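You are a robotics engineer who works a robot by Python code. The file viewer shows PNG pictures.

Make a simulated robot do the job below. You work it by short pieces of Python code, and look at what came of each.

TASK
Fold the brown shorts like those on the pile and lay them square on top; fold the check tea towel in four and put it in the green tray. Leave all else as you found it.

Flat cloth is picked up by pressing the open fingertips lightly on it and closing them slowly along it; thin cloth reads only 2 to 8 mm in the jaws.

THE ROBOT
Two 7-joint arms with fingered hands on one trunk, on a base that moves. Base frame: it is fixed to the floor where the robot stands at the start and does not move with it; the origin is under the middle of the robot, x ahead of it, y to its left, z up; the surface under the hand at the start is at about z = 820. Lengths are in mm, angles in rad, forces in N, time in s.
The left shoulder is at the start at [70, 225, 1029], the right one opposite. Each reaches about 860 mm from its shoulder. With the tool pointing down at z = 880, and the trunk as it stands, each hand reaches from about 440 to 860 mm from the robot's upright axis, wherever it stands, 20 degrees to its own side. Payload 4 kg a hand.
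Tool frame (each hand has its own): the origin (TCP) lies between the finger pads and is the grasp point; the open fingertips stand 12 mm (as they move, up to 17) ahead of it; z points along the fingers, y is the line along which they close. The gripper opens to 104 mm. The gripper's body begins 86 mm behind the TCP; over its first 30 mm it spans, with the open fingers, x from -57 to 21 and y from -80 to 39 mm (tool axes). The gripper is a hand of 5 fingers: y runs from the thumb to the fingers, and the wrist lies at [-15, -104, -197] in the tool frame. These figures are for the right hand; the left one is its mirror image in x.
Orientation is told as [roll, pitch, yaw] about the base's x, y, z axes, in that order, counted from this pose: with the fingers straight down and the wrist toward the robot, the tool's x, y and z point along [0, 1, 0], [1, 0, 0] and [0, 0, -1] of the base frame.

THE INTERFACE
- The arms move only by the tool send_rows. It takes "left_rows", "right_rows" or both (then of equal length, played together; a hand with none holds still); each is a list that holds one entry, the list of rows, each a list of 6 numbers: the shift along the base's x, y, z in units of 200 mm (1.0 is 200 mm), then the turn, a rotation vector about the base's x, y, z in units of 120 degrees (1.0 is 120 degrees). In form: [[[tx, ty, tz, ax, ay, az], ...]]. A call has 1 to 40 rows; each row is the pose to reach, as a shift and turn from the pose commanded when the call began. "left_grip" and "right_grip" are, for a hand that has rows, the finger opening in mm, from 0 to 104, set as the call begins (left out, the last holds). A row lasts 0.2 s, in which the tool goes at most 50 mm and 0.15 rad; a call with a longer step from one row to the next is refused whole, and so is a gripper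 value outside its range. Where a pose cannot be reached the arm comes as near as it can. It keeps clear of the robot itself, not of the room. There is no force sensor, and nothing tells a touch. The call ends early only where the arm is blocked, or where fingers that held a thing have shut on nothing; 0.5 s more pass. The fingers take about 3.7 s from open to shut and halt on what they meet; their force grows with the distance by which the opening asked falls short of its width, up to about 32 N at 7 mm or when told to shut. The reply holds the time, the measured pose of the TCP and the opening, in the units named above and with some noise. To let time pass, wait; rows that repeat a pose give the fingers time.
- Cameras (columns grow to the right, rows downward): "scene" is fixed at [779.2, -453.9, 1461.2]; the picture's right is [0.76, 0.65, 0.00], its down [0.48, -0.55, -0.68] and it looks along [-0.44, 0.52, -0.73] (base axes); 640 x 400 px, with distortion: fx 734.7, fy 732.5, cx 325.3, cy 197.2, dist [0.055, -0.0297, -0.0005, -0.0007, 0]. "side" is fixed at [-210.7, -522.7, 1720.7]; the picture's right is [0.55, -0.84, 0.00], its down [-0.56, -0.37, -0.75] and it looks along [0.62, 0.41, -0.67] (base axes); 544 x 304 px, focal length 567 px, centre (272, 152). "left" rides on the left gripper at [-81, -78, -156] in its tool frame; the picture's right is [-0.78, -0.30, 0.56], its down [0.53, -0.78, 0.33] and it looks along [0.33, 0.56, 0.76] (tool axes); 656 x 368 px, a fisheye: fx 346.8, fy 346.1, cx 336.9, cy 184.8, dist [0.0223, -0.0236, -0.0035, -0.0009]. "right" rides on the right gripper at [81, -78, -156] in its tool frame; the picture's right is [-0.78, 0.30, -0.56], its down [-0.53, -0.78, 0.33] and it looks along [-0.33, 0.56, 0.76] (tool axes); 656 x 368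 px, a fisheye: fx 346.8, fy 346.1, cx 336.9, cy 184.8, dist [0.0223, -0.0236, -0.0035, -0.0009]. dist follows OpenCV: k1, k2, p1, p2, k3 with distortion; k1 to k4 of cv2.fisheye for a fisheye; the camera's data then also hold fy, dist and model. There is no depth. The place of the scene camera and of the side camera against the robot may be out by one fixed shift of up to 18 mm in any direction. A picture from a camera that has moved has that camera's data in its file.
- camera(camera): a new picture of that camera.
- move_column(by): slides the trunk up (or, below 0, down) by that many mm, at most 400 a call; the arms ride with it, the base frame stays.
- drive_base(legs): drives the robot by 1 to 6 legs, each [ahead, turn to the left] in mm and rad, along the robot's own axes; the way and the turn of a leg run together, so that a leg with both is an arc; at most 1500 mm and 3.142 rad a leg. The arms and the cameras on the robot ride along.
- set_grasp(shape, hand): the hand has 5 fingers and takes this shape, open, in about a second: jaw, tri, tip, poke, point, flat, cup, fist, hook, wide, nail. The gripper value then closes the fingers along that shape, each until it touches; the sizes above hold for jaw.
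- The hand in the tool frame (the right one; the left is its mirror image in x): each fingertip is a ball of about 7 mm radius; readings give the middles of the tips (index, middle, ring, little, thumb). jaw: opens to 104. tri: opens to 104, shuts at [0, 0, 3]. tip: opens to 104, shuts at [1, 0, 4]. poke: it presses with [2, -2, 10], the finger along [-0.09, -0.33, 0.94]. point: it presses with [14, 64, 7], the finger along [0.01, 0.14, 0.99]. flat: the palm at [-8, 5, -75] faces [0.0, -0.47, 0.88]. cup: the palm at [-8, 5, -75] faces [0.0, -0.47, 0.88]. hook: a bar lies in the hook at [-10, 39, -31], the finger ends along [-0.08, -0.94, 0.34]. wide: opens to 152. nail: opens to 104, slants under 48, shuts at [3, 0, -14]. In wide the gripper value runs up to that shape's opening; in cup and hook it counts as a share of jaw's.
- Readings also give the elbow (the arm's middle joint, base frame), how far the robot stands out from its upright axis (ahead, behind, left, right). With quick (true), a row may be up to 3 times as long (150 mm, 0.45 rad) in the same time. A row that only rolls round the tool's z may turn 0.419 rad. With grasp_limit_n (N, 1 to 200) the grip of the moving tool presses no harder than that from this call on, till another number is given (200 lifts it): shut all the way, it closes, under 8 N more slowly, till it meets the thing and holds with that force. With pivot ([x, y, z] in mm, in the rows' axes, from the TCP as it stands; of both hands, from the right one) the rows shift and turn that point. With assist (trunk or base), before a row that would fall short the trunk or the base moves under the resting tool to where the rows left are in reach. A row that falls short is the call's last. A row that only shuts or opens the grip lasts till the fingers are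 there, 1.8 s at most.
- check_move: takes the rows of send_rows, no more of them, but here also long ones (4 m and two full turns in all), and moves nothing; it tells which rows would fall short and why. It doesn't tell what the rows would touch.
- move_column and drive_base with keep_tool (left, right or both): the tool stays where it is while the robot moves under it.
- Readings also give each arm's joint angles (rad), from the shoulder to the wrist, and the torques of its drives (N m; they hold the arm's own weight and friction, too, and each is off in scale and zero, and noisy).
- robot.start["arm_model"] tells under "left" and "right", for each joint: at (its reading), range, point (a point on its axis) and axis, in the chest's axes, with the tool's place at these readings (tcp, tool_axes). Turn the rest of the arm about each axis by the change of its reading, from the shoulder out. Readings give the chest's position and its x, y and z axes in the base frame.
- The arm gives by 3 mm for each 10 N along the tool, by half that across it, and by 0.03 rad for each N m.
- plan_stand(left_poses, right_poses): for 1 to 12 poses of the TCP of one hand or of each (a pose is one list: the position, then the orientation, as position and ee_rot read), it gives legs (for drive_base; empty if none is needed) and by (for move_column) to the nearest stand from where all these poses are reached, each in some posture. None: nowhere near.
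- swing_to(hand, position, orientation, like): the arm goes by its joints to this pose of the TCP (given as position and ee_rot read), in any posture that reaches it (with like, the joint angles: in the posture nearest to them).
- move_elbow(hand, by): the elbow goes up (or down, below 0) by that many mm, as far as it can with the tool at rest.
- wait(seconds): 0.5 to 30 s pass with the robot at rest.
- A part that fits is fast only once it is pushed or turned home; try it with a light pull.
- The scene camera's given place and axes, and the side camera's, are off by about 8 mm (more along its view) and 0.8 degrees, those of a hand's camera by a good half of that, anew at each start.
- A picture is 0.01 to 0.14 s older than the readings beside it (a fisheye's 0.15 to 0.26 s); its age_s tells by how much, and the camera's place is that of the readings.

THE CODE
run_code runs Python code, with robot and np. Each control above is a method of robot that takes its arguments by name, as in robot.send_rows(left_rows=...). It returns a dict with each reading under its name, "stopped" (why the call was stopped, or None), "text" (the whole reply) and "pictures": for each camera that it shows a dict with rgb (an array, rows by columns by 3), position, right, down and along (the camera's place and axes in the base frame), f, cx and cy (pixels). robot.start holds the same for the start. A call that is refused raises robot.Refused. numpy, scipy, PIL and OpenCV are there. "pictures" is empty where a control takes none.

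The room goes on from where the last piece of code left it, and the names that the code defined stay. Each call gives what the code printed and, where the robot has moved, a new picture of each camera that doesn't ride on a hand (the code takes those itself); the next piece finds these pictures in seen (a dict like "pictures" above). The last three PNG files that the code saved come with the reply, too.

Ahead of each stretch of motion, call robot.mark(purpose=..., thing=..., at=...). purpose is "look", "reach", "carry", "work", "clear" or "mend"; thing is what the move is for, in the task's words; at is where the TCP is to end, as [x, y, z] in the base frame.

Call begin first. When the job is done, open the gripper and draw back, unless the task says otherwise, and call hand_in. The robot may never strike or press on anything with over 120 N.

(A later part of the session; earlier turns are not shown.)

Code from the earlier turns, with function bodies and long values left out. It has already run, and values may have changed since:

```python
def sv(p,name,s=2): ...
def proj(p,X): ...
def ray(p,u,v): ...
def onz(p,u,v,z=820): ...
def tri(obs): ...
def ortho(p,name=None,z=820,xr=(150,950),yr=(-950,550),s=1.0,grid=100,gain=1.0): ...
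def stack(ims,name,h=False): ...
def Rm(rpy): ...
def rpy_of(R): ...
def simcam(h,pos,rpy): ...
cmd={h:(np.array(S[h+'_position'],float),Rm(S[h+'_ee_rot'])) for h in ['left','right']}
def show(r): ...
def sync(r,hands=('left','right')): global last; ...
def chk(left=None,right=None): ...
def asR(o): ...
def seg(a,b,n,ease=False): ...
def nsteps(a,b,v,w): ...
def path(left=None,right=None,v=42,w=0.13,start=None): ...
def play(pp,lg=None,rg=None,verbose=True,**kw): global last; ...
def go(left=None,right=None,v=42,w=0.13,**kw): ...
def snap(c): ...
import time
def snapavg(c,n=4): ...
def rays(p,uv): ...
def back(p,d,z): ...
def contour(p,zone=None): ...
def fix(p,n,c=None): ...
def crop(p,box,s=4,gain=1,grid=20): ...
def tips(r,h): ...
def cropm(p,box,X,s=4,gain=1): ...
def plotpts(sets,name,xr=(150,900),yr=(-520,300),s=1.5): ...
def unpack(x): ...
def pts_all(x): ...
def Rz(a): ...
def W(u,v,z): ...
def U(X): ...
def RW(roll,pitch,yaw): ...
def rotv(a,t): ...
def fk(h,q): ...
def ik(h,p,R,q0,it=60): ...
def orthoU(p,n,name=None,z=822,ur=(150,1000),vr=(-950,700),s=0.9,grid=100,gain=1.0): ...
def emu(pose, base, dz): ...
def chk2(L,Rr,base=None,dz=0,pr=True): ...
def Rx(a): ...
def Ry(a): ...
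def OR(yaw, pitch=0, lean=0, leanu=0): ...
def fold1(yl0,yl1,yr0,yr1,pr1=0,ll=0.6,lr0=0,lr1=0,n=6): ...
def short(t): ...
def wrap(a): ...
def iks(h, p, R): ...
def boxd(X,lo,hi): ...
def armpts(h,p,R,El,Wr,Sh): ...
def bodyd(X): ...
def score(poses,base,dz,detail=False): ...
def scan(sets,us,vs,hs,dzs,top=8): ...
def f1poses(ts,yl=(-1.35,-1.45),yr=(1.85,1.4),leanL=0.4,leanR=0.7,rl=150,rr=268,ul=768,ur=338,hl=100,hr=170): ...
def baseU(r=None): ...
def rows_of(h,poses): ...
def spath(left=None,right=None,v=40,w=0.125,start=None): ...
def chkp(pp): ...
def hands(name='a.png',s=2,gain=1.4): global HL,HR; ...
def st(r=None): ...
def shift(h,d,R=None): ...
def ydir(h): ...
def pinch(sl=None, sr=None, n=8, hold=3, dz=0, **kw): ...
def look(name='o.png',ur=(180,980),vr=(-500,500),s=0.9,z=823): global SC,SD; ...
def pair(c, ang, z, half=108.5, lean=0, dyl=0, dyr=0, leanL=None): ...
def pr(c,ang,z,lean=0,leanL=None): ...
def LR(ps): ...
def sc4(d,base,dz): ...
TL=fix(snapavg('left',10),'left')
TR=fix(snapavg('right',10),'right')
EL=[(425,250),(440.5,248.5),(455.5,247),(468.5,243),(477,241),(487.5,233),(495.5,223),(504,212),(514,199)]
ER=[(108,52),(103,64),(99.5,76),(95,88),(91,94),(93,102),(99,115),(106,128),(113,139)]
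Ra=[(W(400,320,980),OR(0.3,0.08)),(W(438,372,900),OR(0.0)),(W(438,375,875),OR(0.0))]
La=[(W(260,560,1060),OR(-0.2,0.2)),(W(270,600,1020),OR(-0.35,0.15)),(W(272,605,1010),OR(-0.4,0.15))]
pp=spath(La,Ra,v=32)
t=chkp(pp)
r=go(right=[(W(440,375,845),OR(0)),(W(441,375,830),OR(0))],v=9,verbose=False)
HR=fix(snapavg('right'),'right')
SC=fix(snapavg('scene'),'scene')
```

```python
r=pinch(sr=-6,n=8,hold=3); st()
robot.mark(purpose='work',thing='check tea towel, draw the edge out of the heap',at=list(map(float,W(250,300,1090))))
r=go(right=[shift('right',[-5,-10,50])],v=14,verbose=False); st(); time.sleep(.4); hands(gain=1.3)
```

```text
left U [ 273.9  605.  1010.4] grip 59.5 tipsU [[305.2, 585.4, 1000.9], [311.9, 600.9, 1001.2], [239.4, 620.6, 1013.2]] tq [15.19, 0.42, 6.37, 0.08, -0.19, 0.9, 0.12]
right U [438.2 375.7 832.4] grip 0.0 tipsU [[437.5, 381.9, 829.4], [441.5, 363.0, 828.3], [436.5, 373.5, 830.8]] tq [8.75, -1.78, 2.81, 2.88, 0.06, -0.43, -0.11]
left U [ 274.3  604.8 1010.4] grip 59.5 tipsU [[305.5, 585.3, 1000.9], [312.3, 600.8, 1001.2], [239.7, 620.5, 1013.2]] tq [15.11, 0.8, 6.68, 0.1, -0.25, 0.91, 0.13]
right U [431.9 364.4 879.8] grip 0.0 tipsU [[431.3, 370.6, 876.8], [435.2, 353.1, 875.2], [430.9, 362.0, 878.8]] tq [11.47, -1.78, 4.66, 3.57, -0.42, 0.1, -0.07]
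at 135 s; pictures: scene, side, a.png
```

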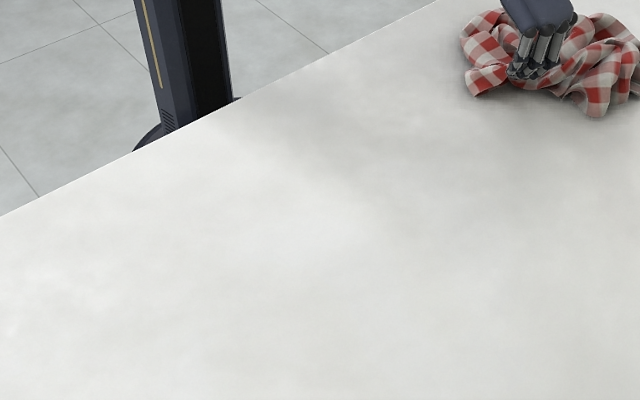

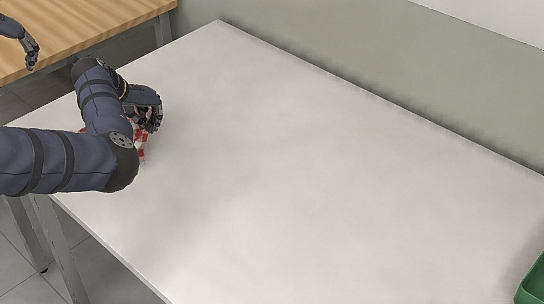

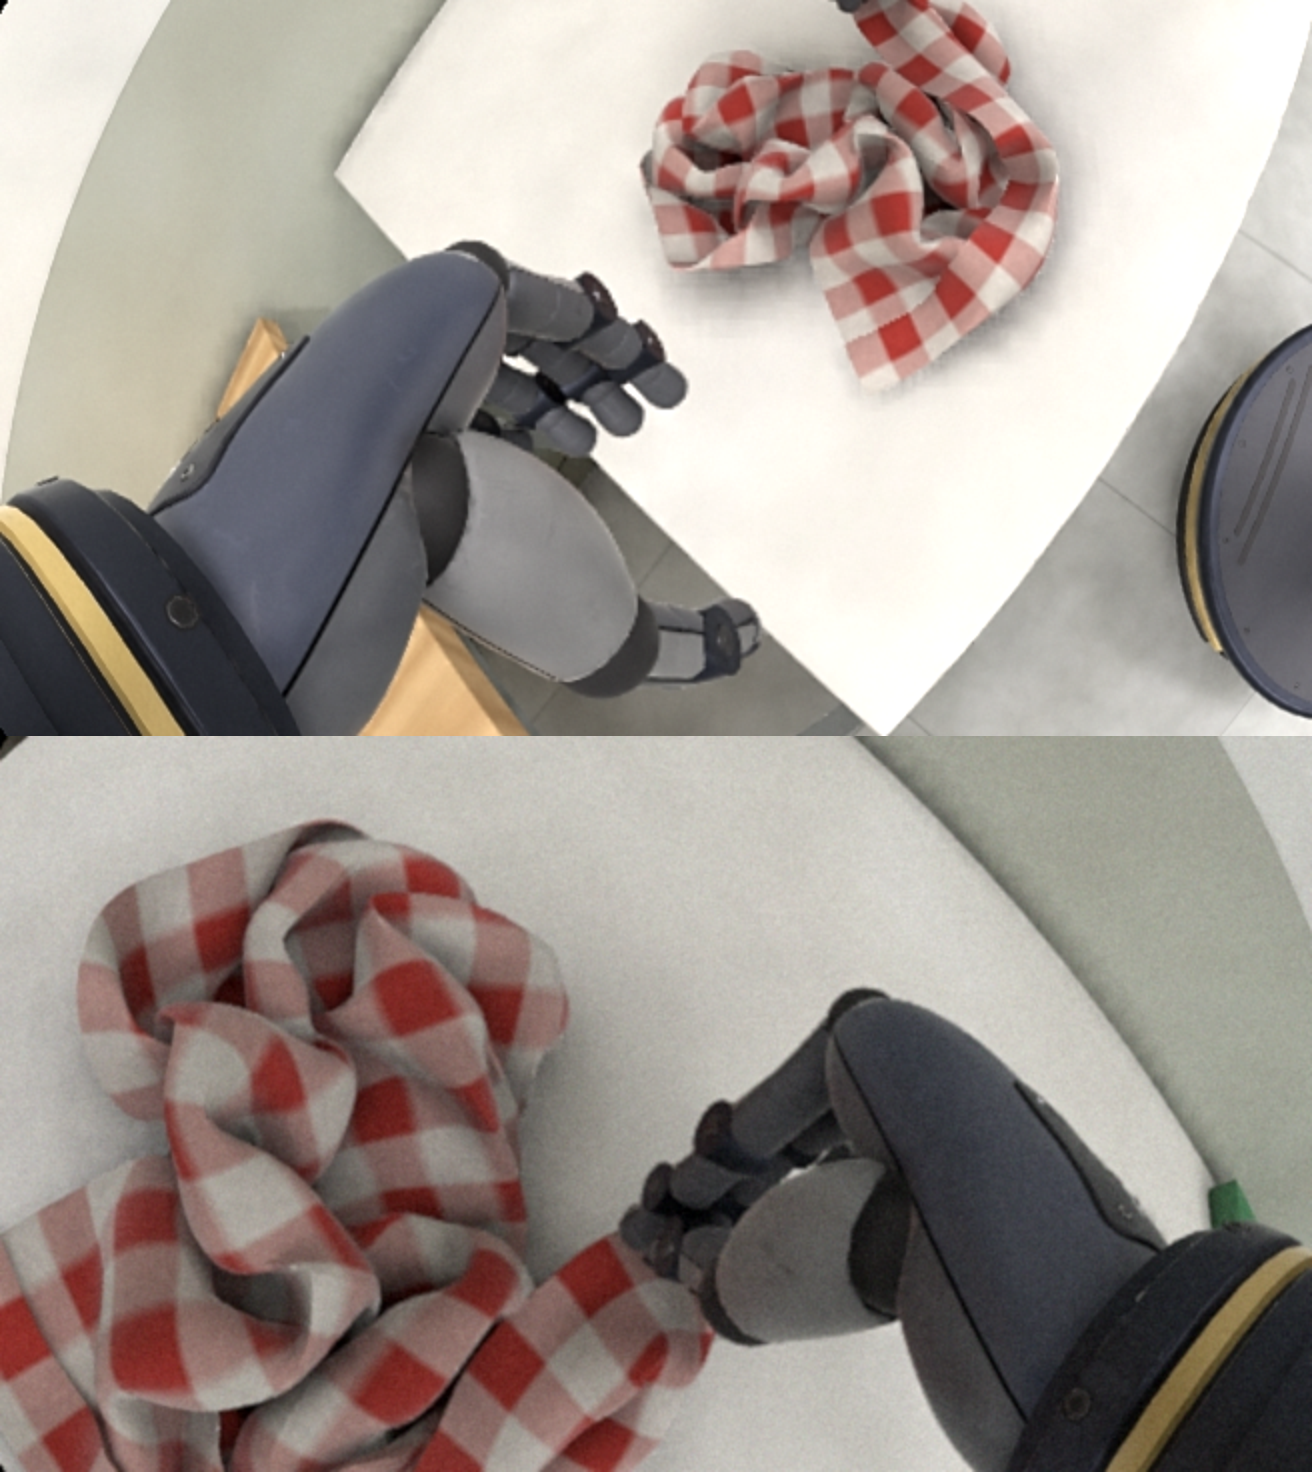

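```python
Ra=[(W(380,320,940),OR(-0.25)),(W(300,305,1000),OR(-0.5)),(W(240,315,1035),OR(-0.6))]
pp=spath(None,Ra,v=24); t=chkp(pp); print(t)
if t.startswith('every'):
    r=play(pp,verbose=False); st(); time.sleep(.5); hands(gain=1.3)
```

```text
every row is in reach
left U [ 274.1  605.4 1010.2] grip 59.5 tipsU [[305.3, 585.9, 1000.7], [312.1, 601.3, 1001.0], [239.5, 621.1, 1013.0]] tq [15.62, 0.82, 6.88, 0.38, -0.19, 0.93, 0.1]
right U [ 242.2  315.4 1034.1] grip 0.0 tipsU [[245.3, 320.9, 1031.1], [238.7, 304.2, 1029.5], [240.1, 314.0, 1033.1]] tq [9.61, -0.3, 5.52, 0.83, -0.17, -0.63, -0.04]
at 139 s; pictures: scene, side, a.png
```

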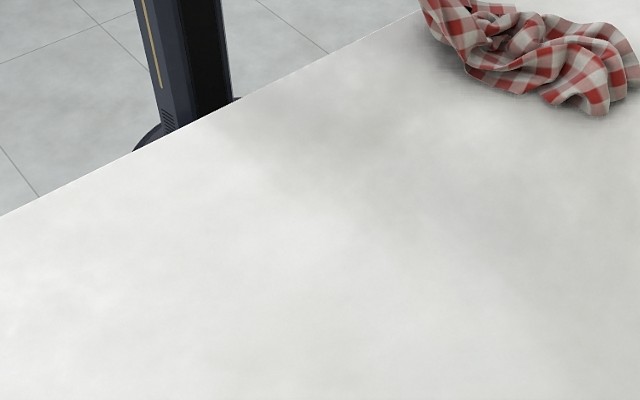

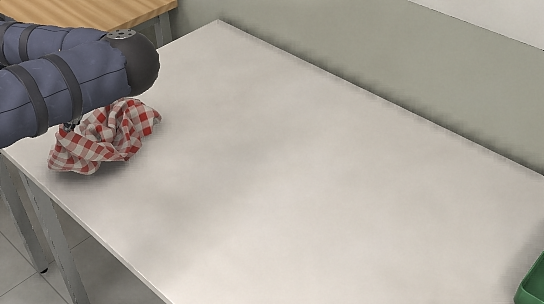

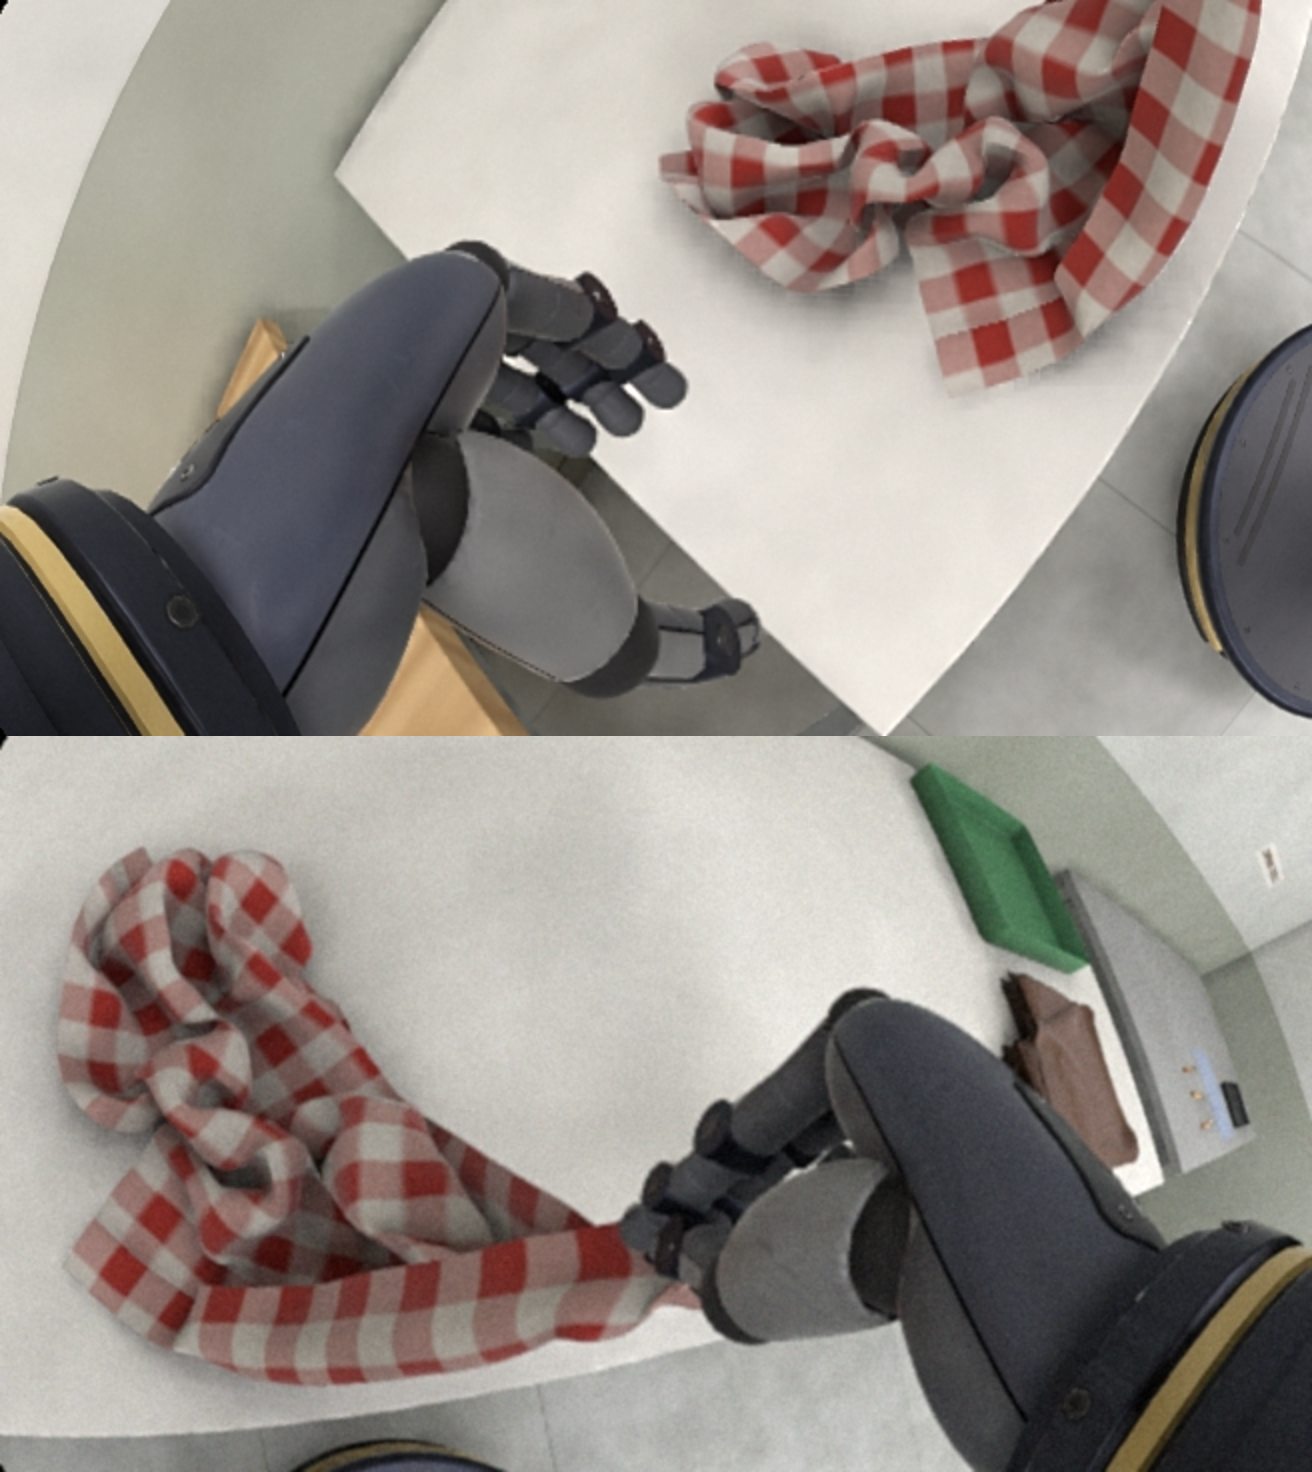

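```python
Ra=[(W(265,345,1090),OR(-0.6)),(W(290,390,1175),OR(-0.6,-0.1))]
pp=spath(None,Ra,v=22); t=chkp(pp); print(t)
if t.startswith('every'):
    r=play(pp,verbose=False); st(); time.sleep(.6); hands(gain=1.3)
```

```text
every row is in reach
left U [ 274.4  604.6 1010.4] grip 59.5 tipsU [[305.6, 585.1, 1000.9], [312.4, 600.6, 1001.2], [239.9, 620.3, 1013.2]] tq [15.1, 0.89, 6.33, 0.12, -0.27, 0.97, 0.13]
right U [ 291.9  389.1 1174.3] grip 0.0 tipsU [[295.2, 394.4, 1171.2], [288.7, 377.6, 1170.1], [289.8, 387.6, 1173.2]] tq [10.56, 2.19, 4.67, -1.87, -0.46, -0.77, 0.05]
at 143 s; pictures: scene, side, a.png
```

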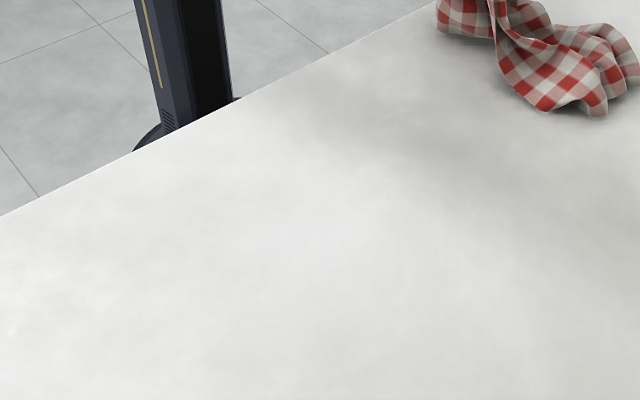

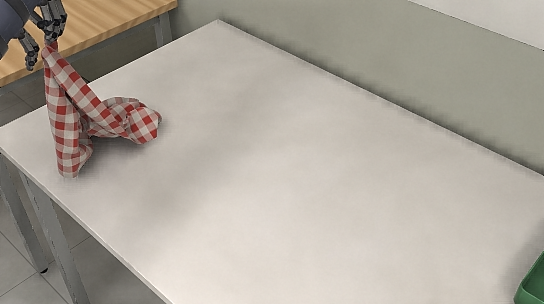

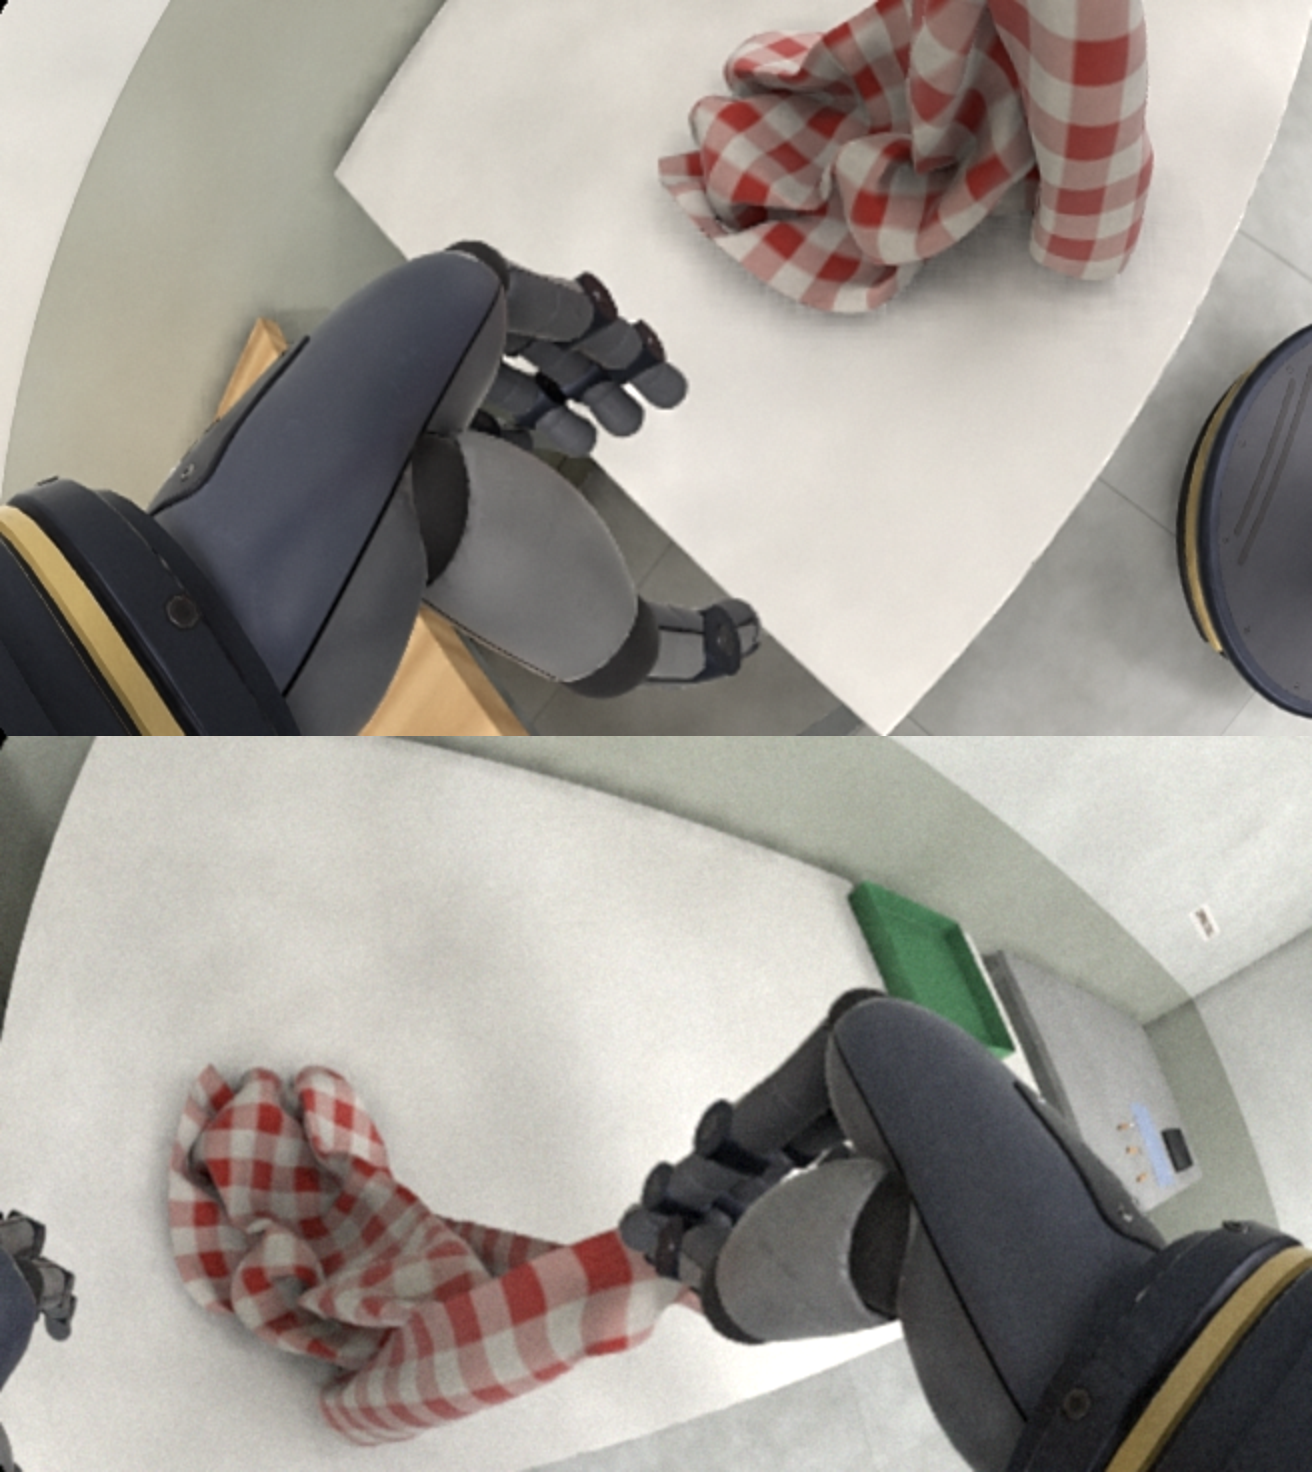

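```python
TL=fix(snapavg('left',6),'left'); TR=fix(snapavg('right',6),'right')
stack([crop(TL,(315,10,475,165),6,1.5,10),crop(TR,(70,150,220,320),6,1.6,10)],'a.png',True)
X,e=tri([(TL,329.5,79),(TR,104.5,164)]); print(U(X).round(1),e)
```

```text
[509.1 504.4 842.5] [0.2, 0.2]
at 144 s; pictures: a.png
```

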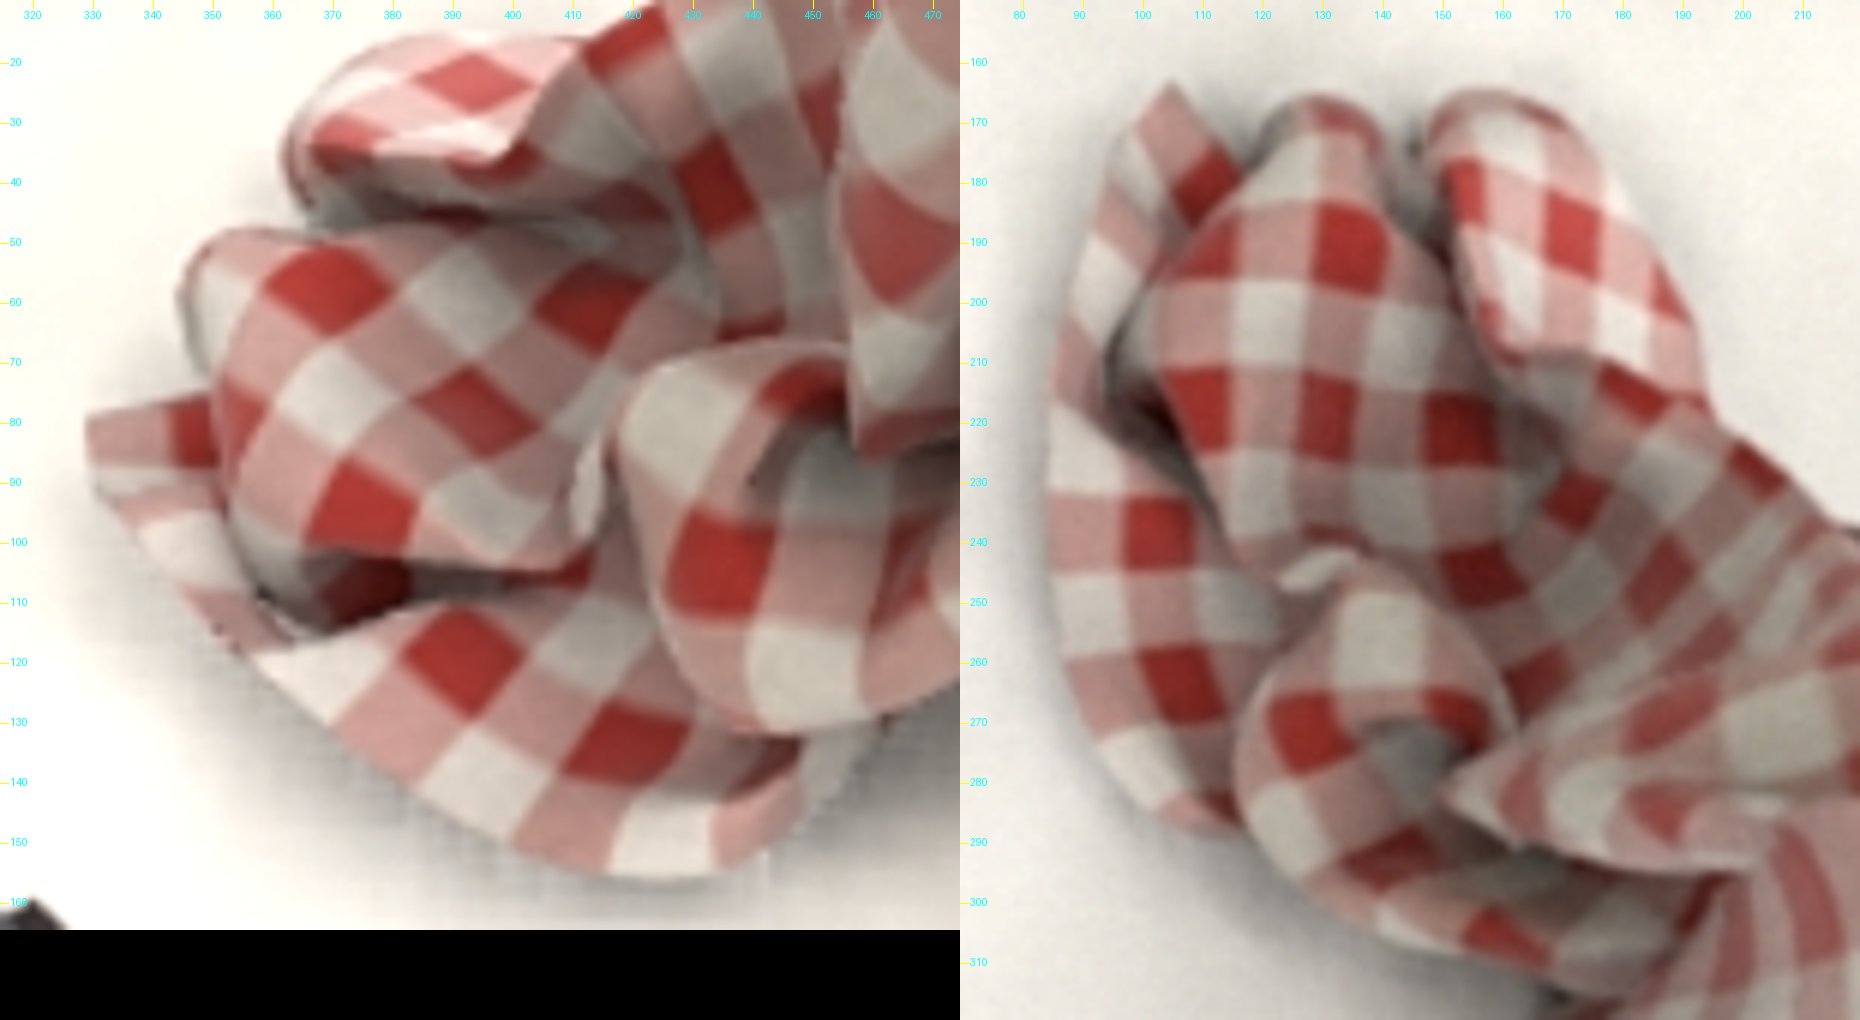

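```python
SD=fix(snapavg('side',6),'side'); SC=fix(snapavg('scene',6),'scene')
for nm,a,b_ in [('c',(329.5,79),(104.5,164)),('w12',(329.5,87),(99,171)),('w23',(333,94),(94,181)),('w34',(338,99),(91,189)),('w45',(345,108),(87,202)),('w56',(355,118),(85,217)),('w67',(369,130),(84,232)),('w78',(384,141),(85,245)),('r12',(342,76),(111,173)),('in11',(343,87),(105,180)),('lump',(358,60),(116,184)),('lump2',(353,70),(107,194)),('lump3',(370,65),(115,196)),('lump4',(351,85),(102,210)),('lump5',(360,78),(103,211))]:
    X,e=tri([(TL,*a),(TR,*b_)]); print(nm,U(X).round(1),e)
kw=dict(z=838,ur=(400,570),vr=(420,600),s=5,grid=20,gain=1.4)
stack([orthoU(TL,'left',**kw),orthoU(TR,'right',**kw)],'c.png',True)
```

```text
c [509.1 504.4 842.5] [0.2, 0.2]
w12 [494.9 513.4 848.7] [1.1, 1.1]
w23 [474.6 520.1 858.5] [0.8, 0.8]
w34 [460.9 523.3 862. ] [0.1, 0.1]
w45 [440.  528.6 867.7] [0.2, 0.2]
w56 [418.8 531.8 869.8] [0.3, 0.3]
w67 [402.  534.1 859. ] [0.1, 0.1]
w78 [389.6 534.2 840.3] [0.0, 0.0]
r12 [495.  493.4 841.8] [0.4, 0.4]
in11 [486.2 503.6 837.3] [0.8, 0.8]
lump [455.5 481.7 883.8] [7.2, 7.2]
lump2 [435.1 496.7 902.3] [4.8, 4.8]
lump3 [437.2 482.2 884.9] [8.6, 8.6]
lump4 [412.  508.8 915.2] [1.0, 1.0]
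lump5 [407.7 503.2 918. ] [3.8, 3.8]
at 144 s; pictures: c.png
```

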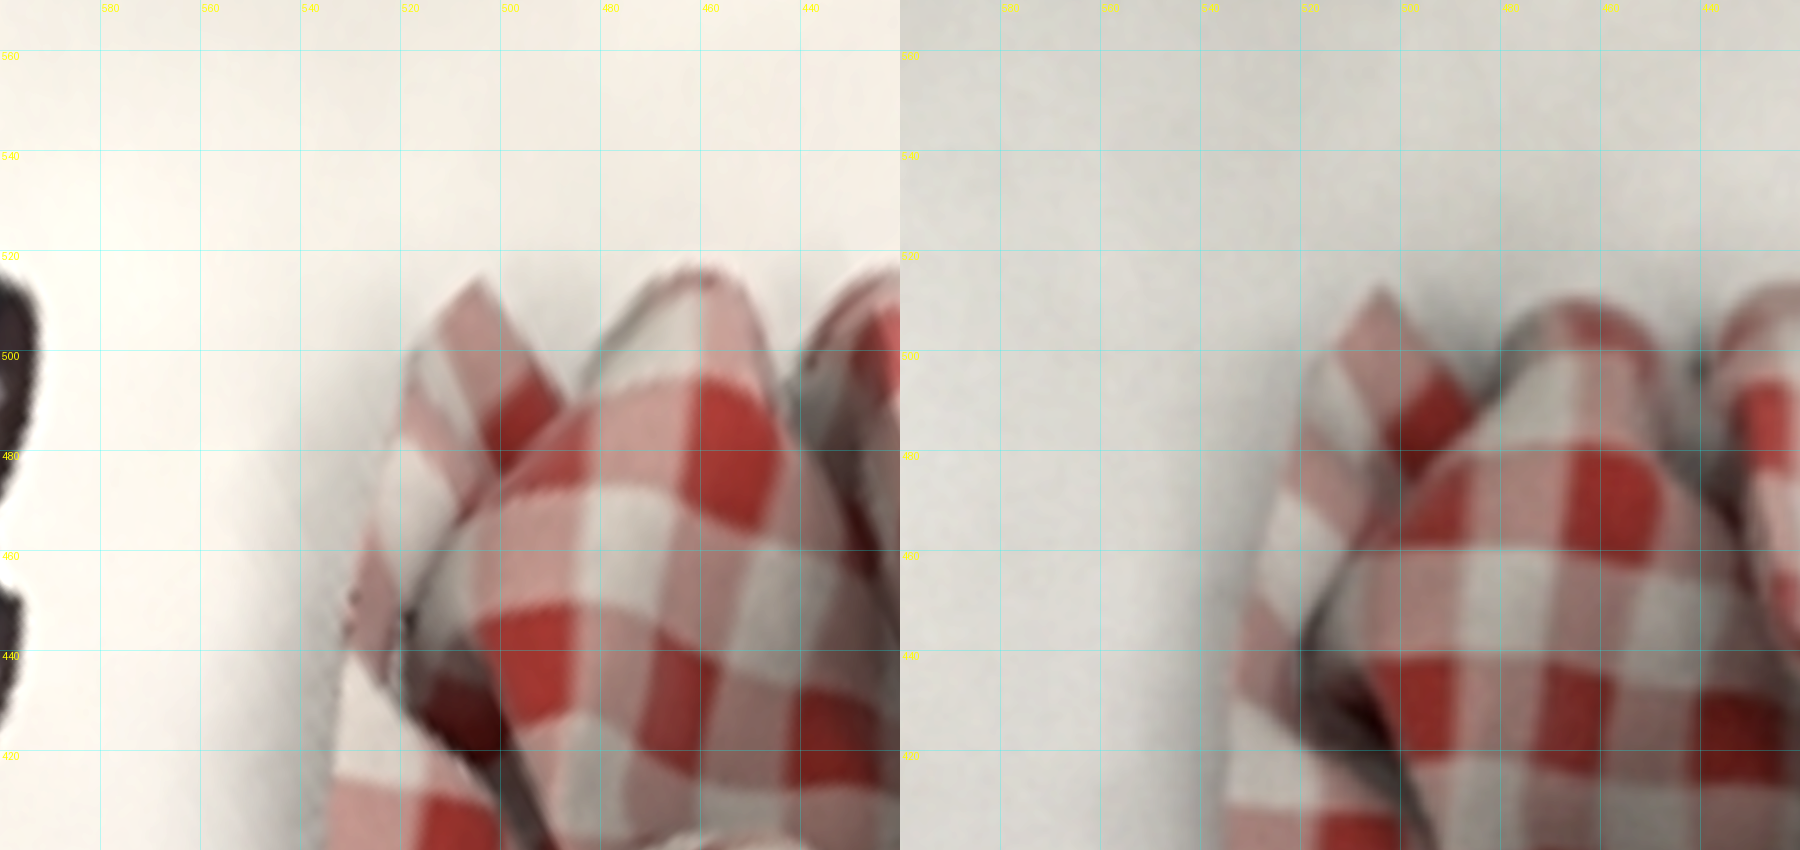

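```python
b=baseU()
for yaw in (0.5,0.7,0.85):
  for d in (110,150):
    bb=(b[0]+d*np.cos(b[2]),b[1]+d*np.sin(b[2]),b[2])
    print(yaw,d,sc4(dict(left=(W(492,508,843),OR(yaw,0.4)),right=cmd['right']),bb,280))
robot.mark(purpose='reach',thing='check tea towel, pink corner',at=list(map(float,W(492,508,843))))
r=robot.drive_base(legs=[[130,0]],keep_tool='right'); sync(r); print(baseU()); st()
OC=OR(0.65,0.4); zc=OC[:,2]
La=[(W(470,600,960),OR(0.2,0.3)),(W(492,508,843)-zc*60,OC)]
pp=spath(La,None,v=28); t=chkp(pp); print(t, chk2(La+[(W(492,508,843),OC)],None,pr=False))
if t.startswith('every'):
    r=play(pp,lg=26); st(); time.sleep(.5); hands(gain=1.3)
```

```text
0.5 110 (32, 79, 32, 98)
0.5 150 (27, 87, 27, 96)
0.7 110 (32, 78, 32, 96)
0.7 150 (27, 86, 27, 94)
0.85 110 (32, 77, 32, 94)
0.85 150 (27, 85, 27, 93)
(np.float64(-59.5), np.float64(300.6), np.float64(0.168))
left U [ 404.1  626.8 1009.8] grip 59.5 tipsU [[435.3, 607.2, 1000.3], [442.1, 622.7, 1000.5], [369.6, 642.6, 1012.7]] tq [15.04, 0.04, 6.37, 0.19, -0.23, 0.92, 0.16]
right U [ 294.1  389.2 1173.6] grip 0.0 tipsU [[297.4, 394.5, 1170.5], [290.9, 377.8, 1169.4], [292.0, 387.8, 1172.5]] tq [7.93, 2.41, 4.6, -1.9, -0.16, -0.97, -0.05]
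every row is in reach every row is in reach
left [590.0, 427.7, 898.6] [0.002, 0.396, 0.48] grip 26.4 q [1.358, 0.398, -1.817, 1.239, 1.216, -1.161, 1.464] elb [367.0, 641.0, 1235.0]
right [354.9, 334.0, 1173.9] [-0.002, -0.094, -0.775] grip 0.0 q [2.051, -0.086, -1.703, 1.983, 1.679, -1.925, 2.742] elb [355.0, 129.0, 1455.0]
t 149.2 stopped None base [-7.7, 306.3, -0.003] chest [-6.6, 306.5, 1306.1]
left U [508.6 521.9 898.6] grip 26.4 tipsU [[525.7, 527.0, 887.3], [515.7, 540.4, 887.3], [491.9, 509.4, 903.5]] tq [20.74, 0.84, 5.17, 0.36, -0.47, 0.47, 0.16]
right U [ 292.9  389.5 1173.9] grip 0.0 tipsU [[296.1, 394.8, 1170.8], [289.6, 378.1, 1169.7], [290.8, 388.1, 1172.8]] tq [7.86, 2.58, 4.56, -1.96, -0.18, -1.02, 0.0]
at 150 s; pictures: scene, side, a.png
```

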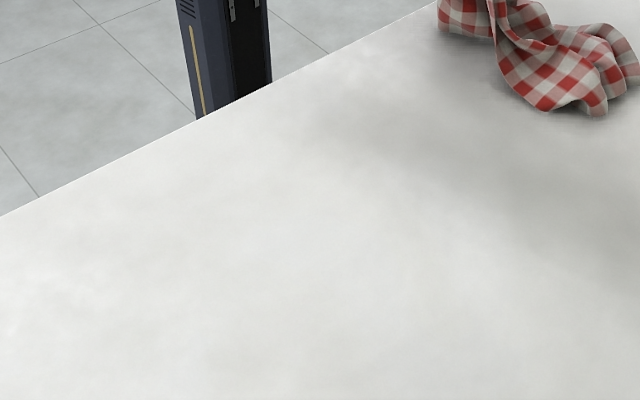

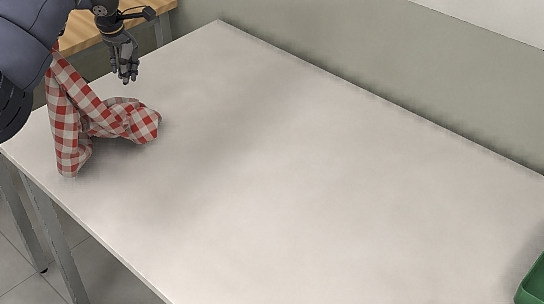

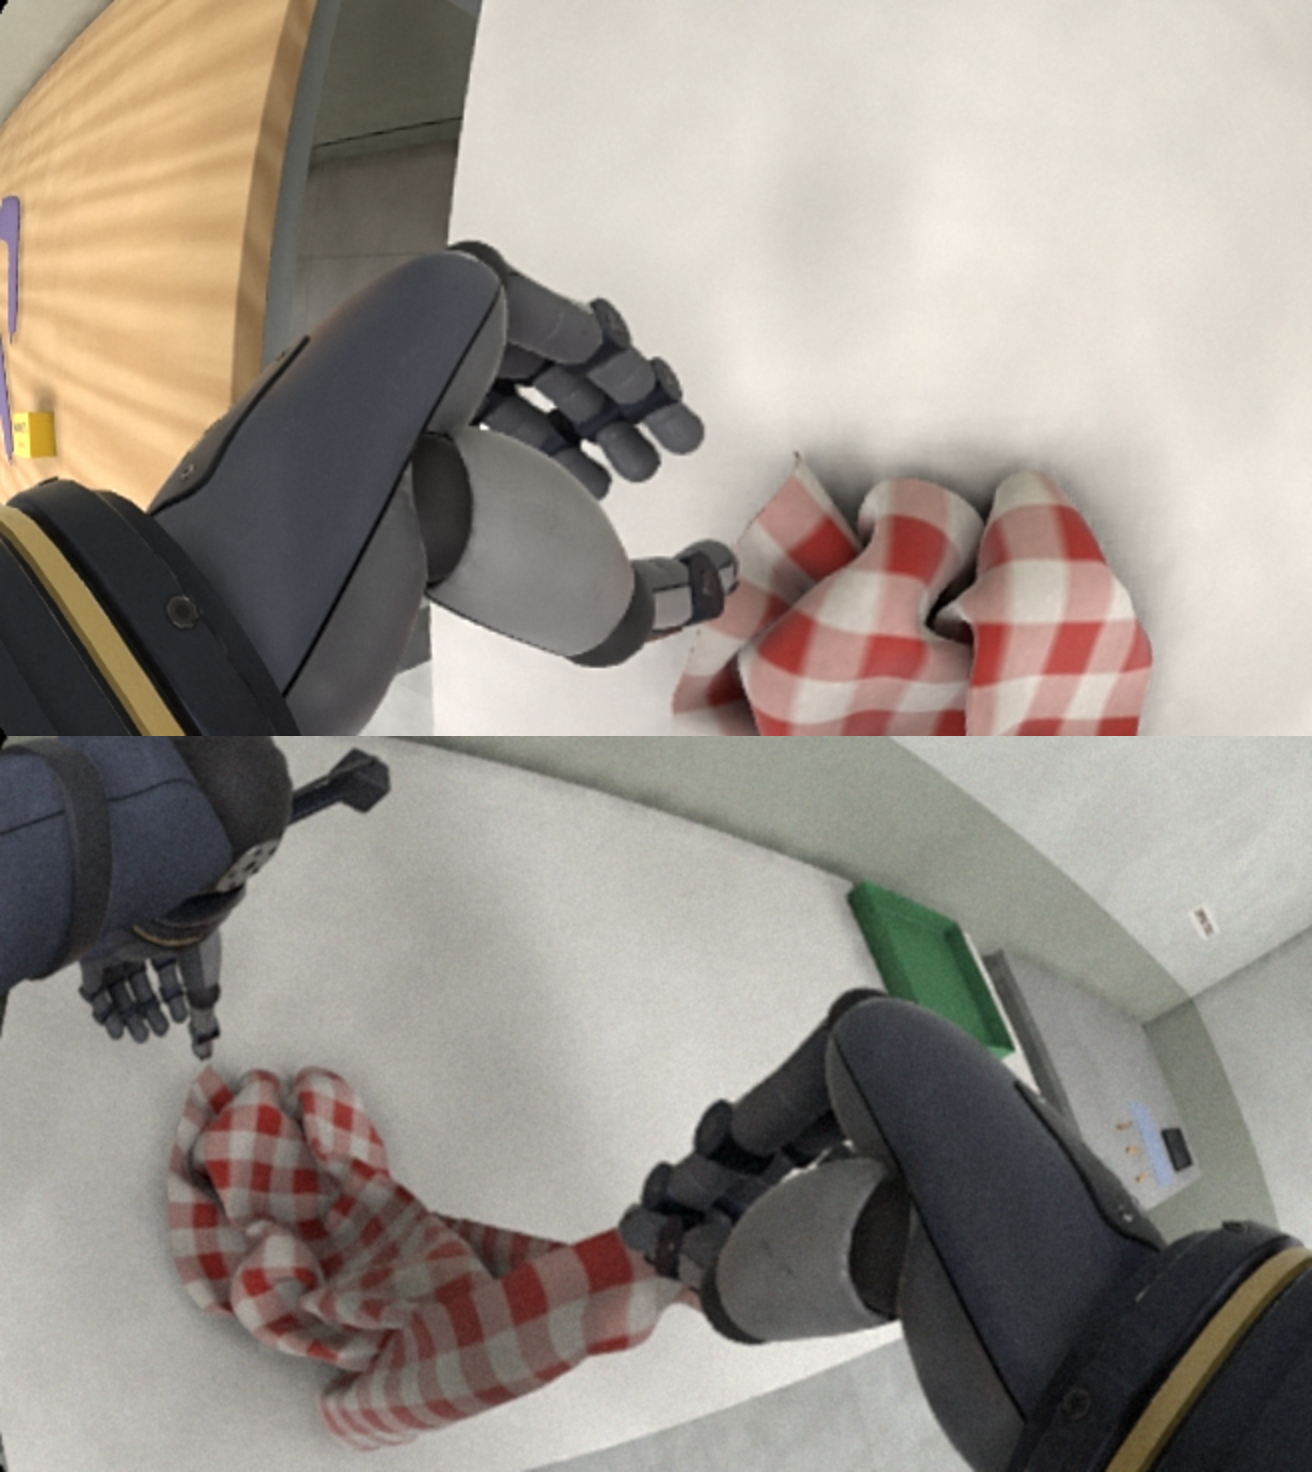

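```python
TL2=fix(snapavg('left',8),'left')
crop(TL2,(330,210,590,368),6,1.45,10).save('a.png')
for nm,a,b_,c in [('pinkcorner',(329.5,79),(104.5,164),(396,239)),('tip',(329.5,79),(104.5,164),(399,227)),('w12',(329.5,87),(99,171),(378,260)),('in11',(343,87),(105,180),(393,272)),('r12',(342,76),(111,173),(413,258))]:
    X,e=tri([(TL,*a),(TR,*b_),(TL2,*c)]); print(nm,U(X).round(1),e)
```

```text
pinkcorner [508.8 504.  842.7] [0.5, 0.2, 0.8]
tip [515.2 503.9 834.4] [1.3, 1.8, 0.7]
w12 [494.  513.2 849.7] [1.4, 0.8, 0.7]
in11 [484.6 503.7 839.7] [1.0, 0.9, 0.2]
r12 [496.6 492.4 839.1] [0.6, 1.3, 1.6]
at 150 s; pictures: a.png
```

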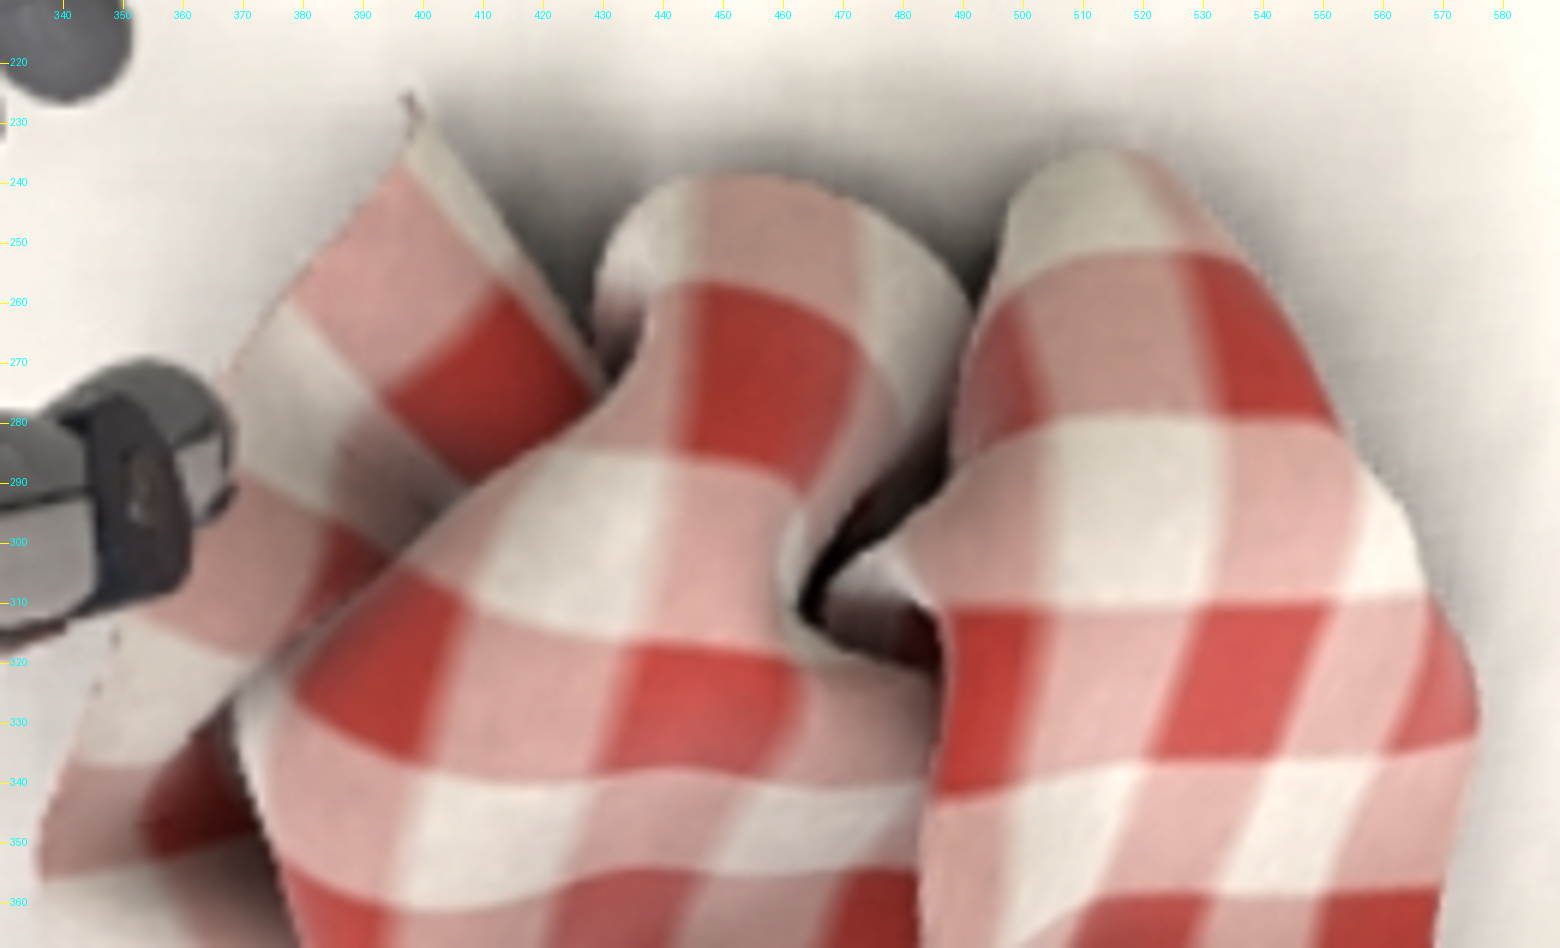

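```python
SD=fix(snapavg('side',8),'side'); SC=fix(snapavg('scene',8),'scene'); TR=fix(snapavg('right',8),'right')
crop(SC,(425,0,640,130),7,1.3,10).save('a.png'); stack([crop(SD,(35,35,175,190),6,1.25,10),crop(TR,(70,150,330,368),4,1.6,10)],'b.png',True)
```

```text
at 150 s; pictures: a.png, b.png
```

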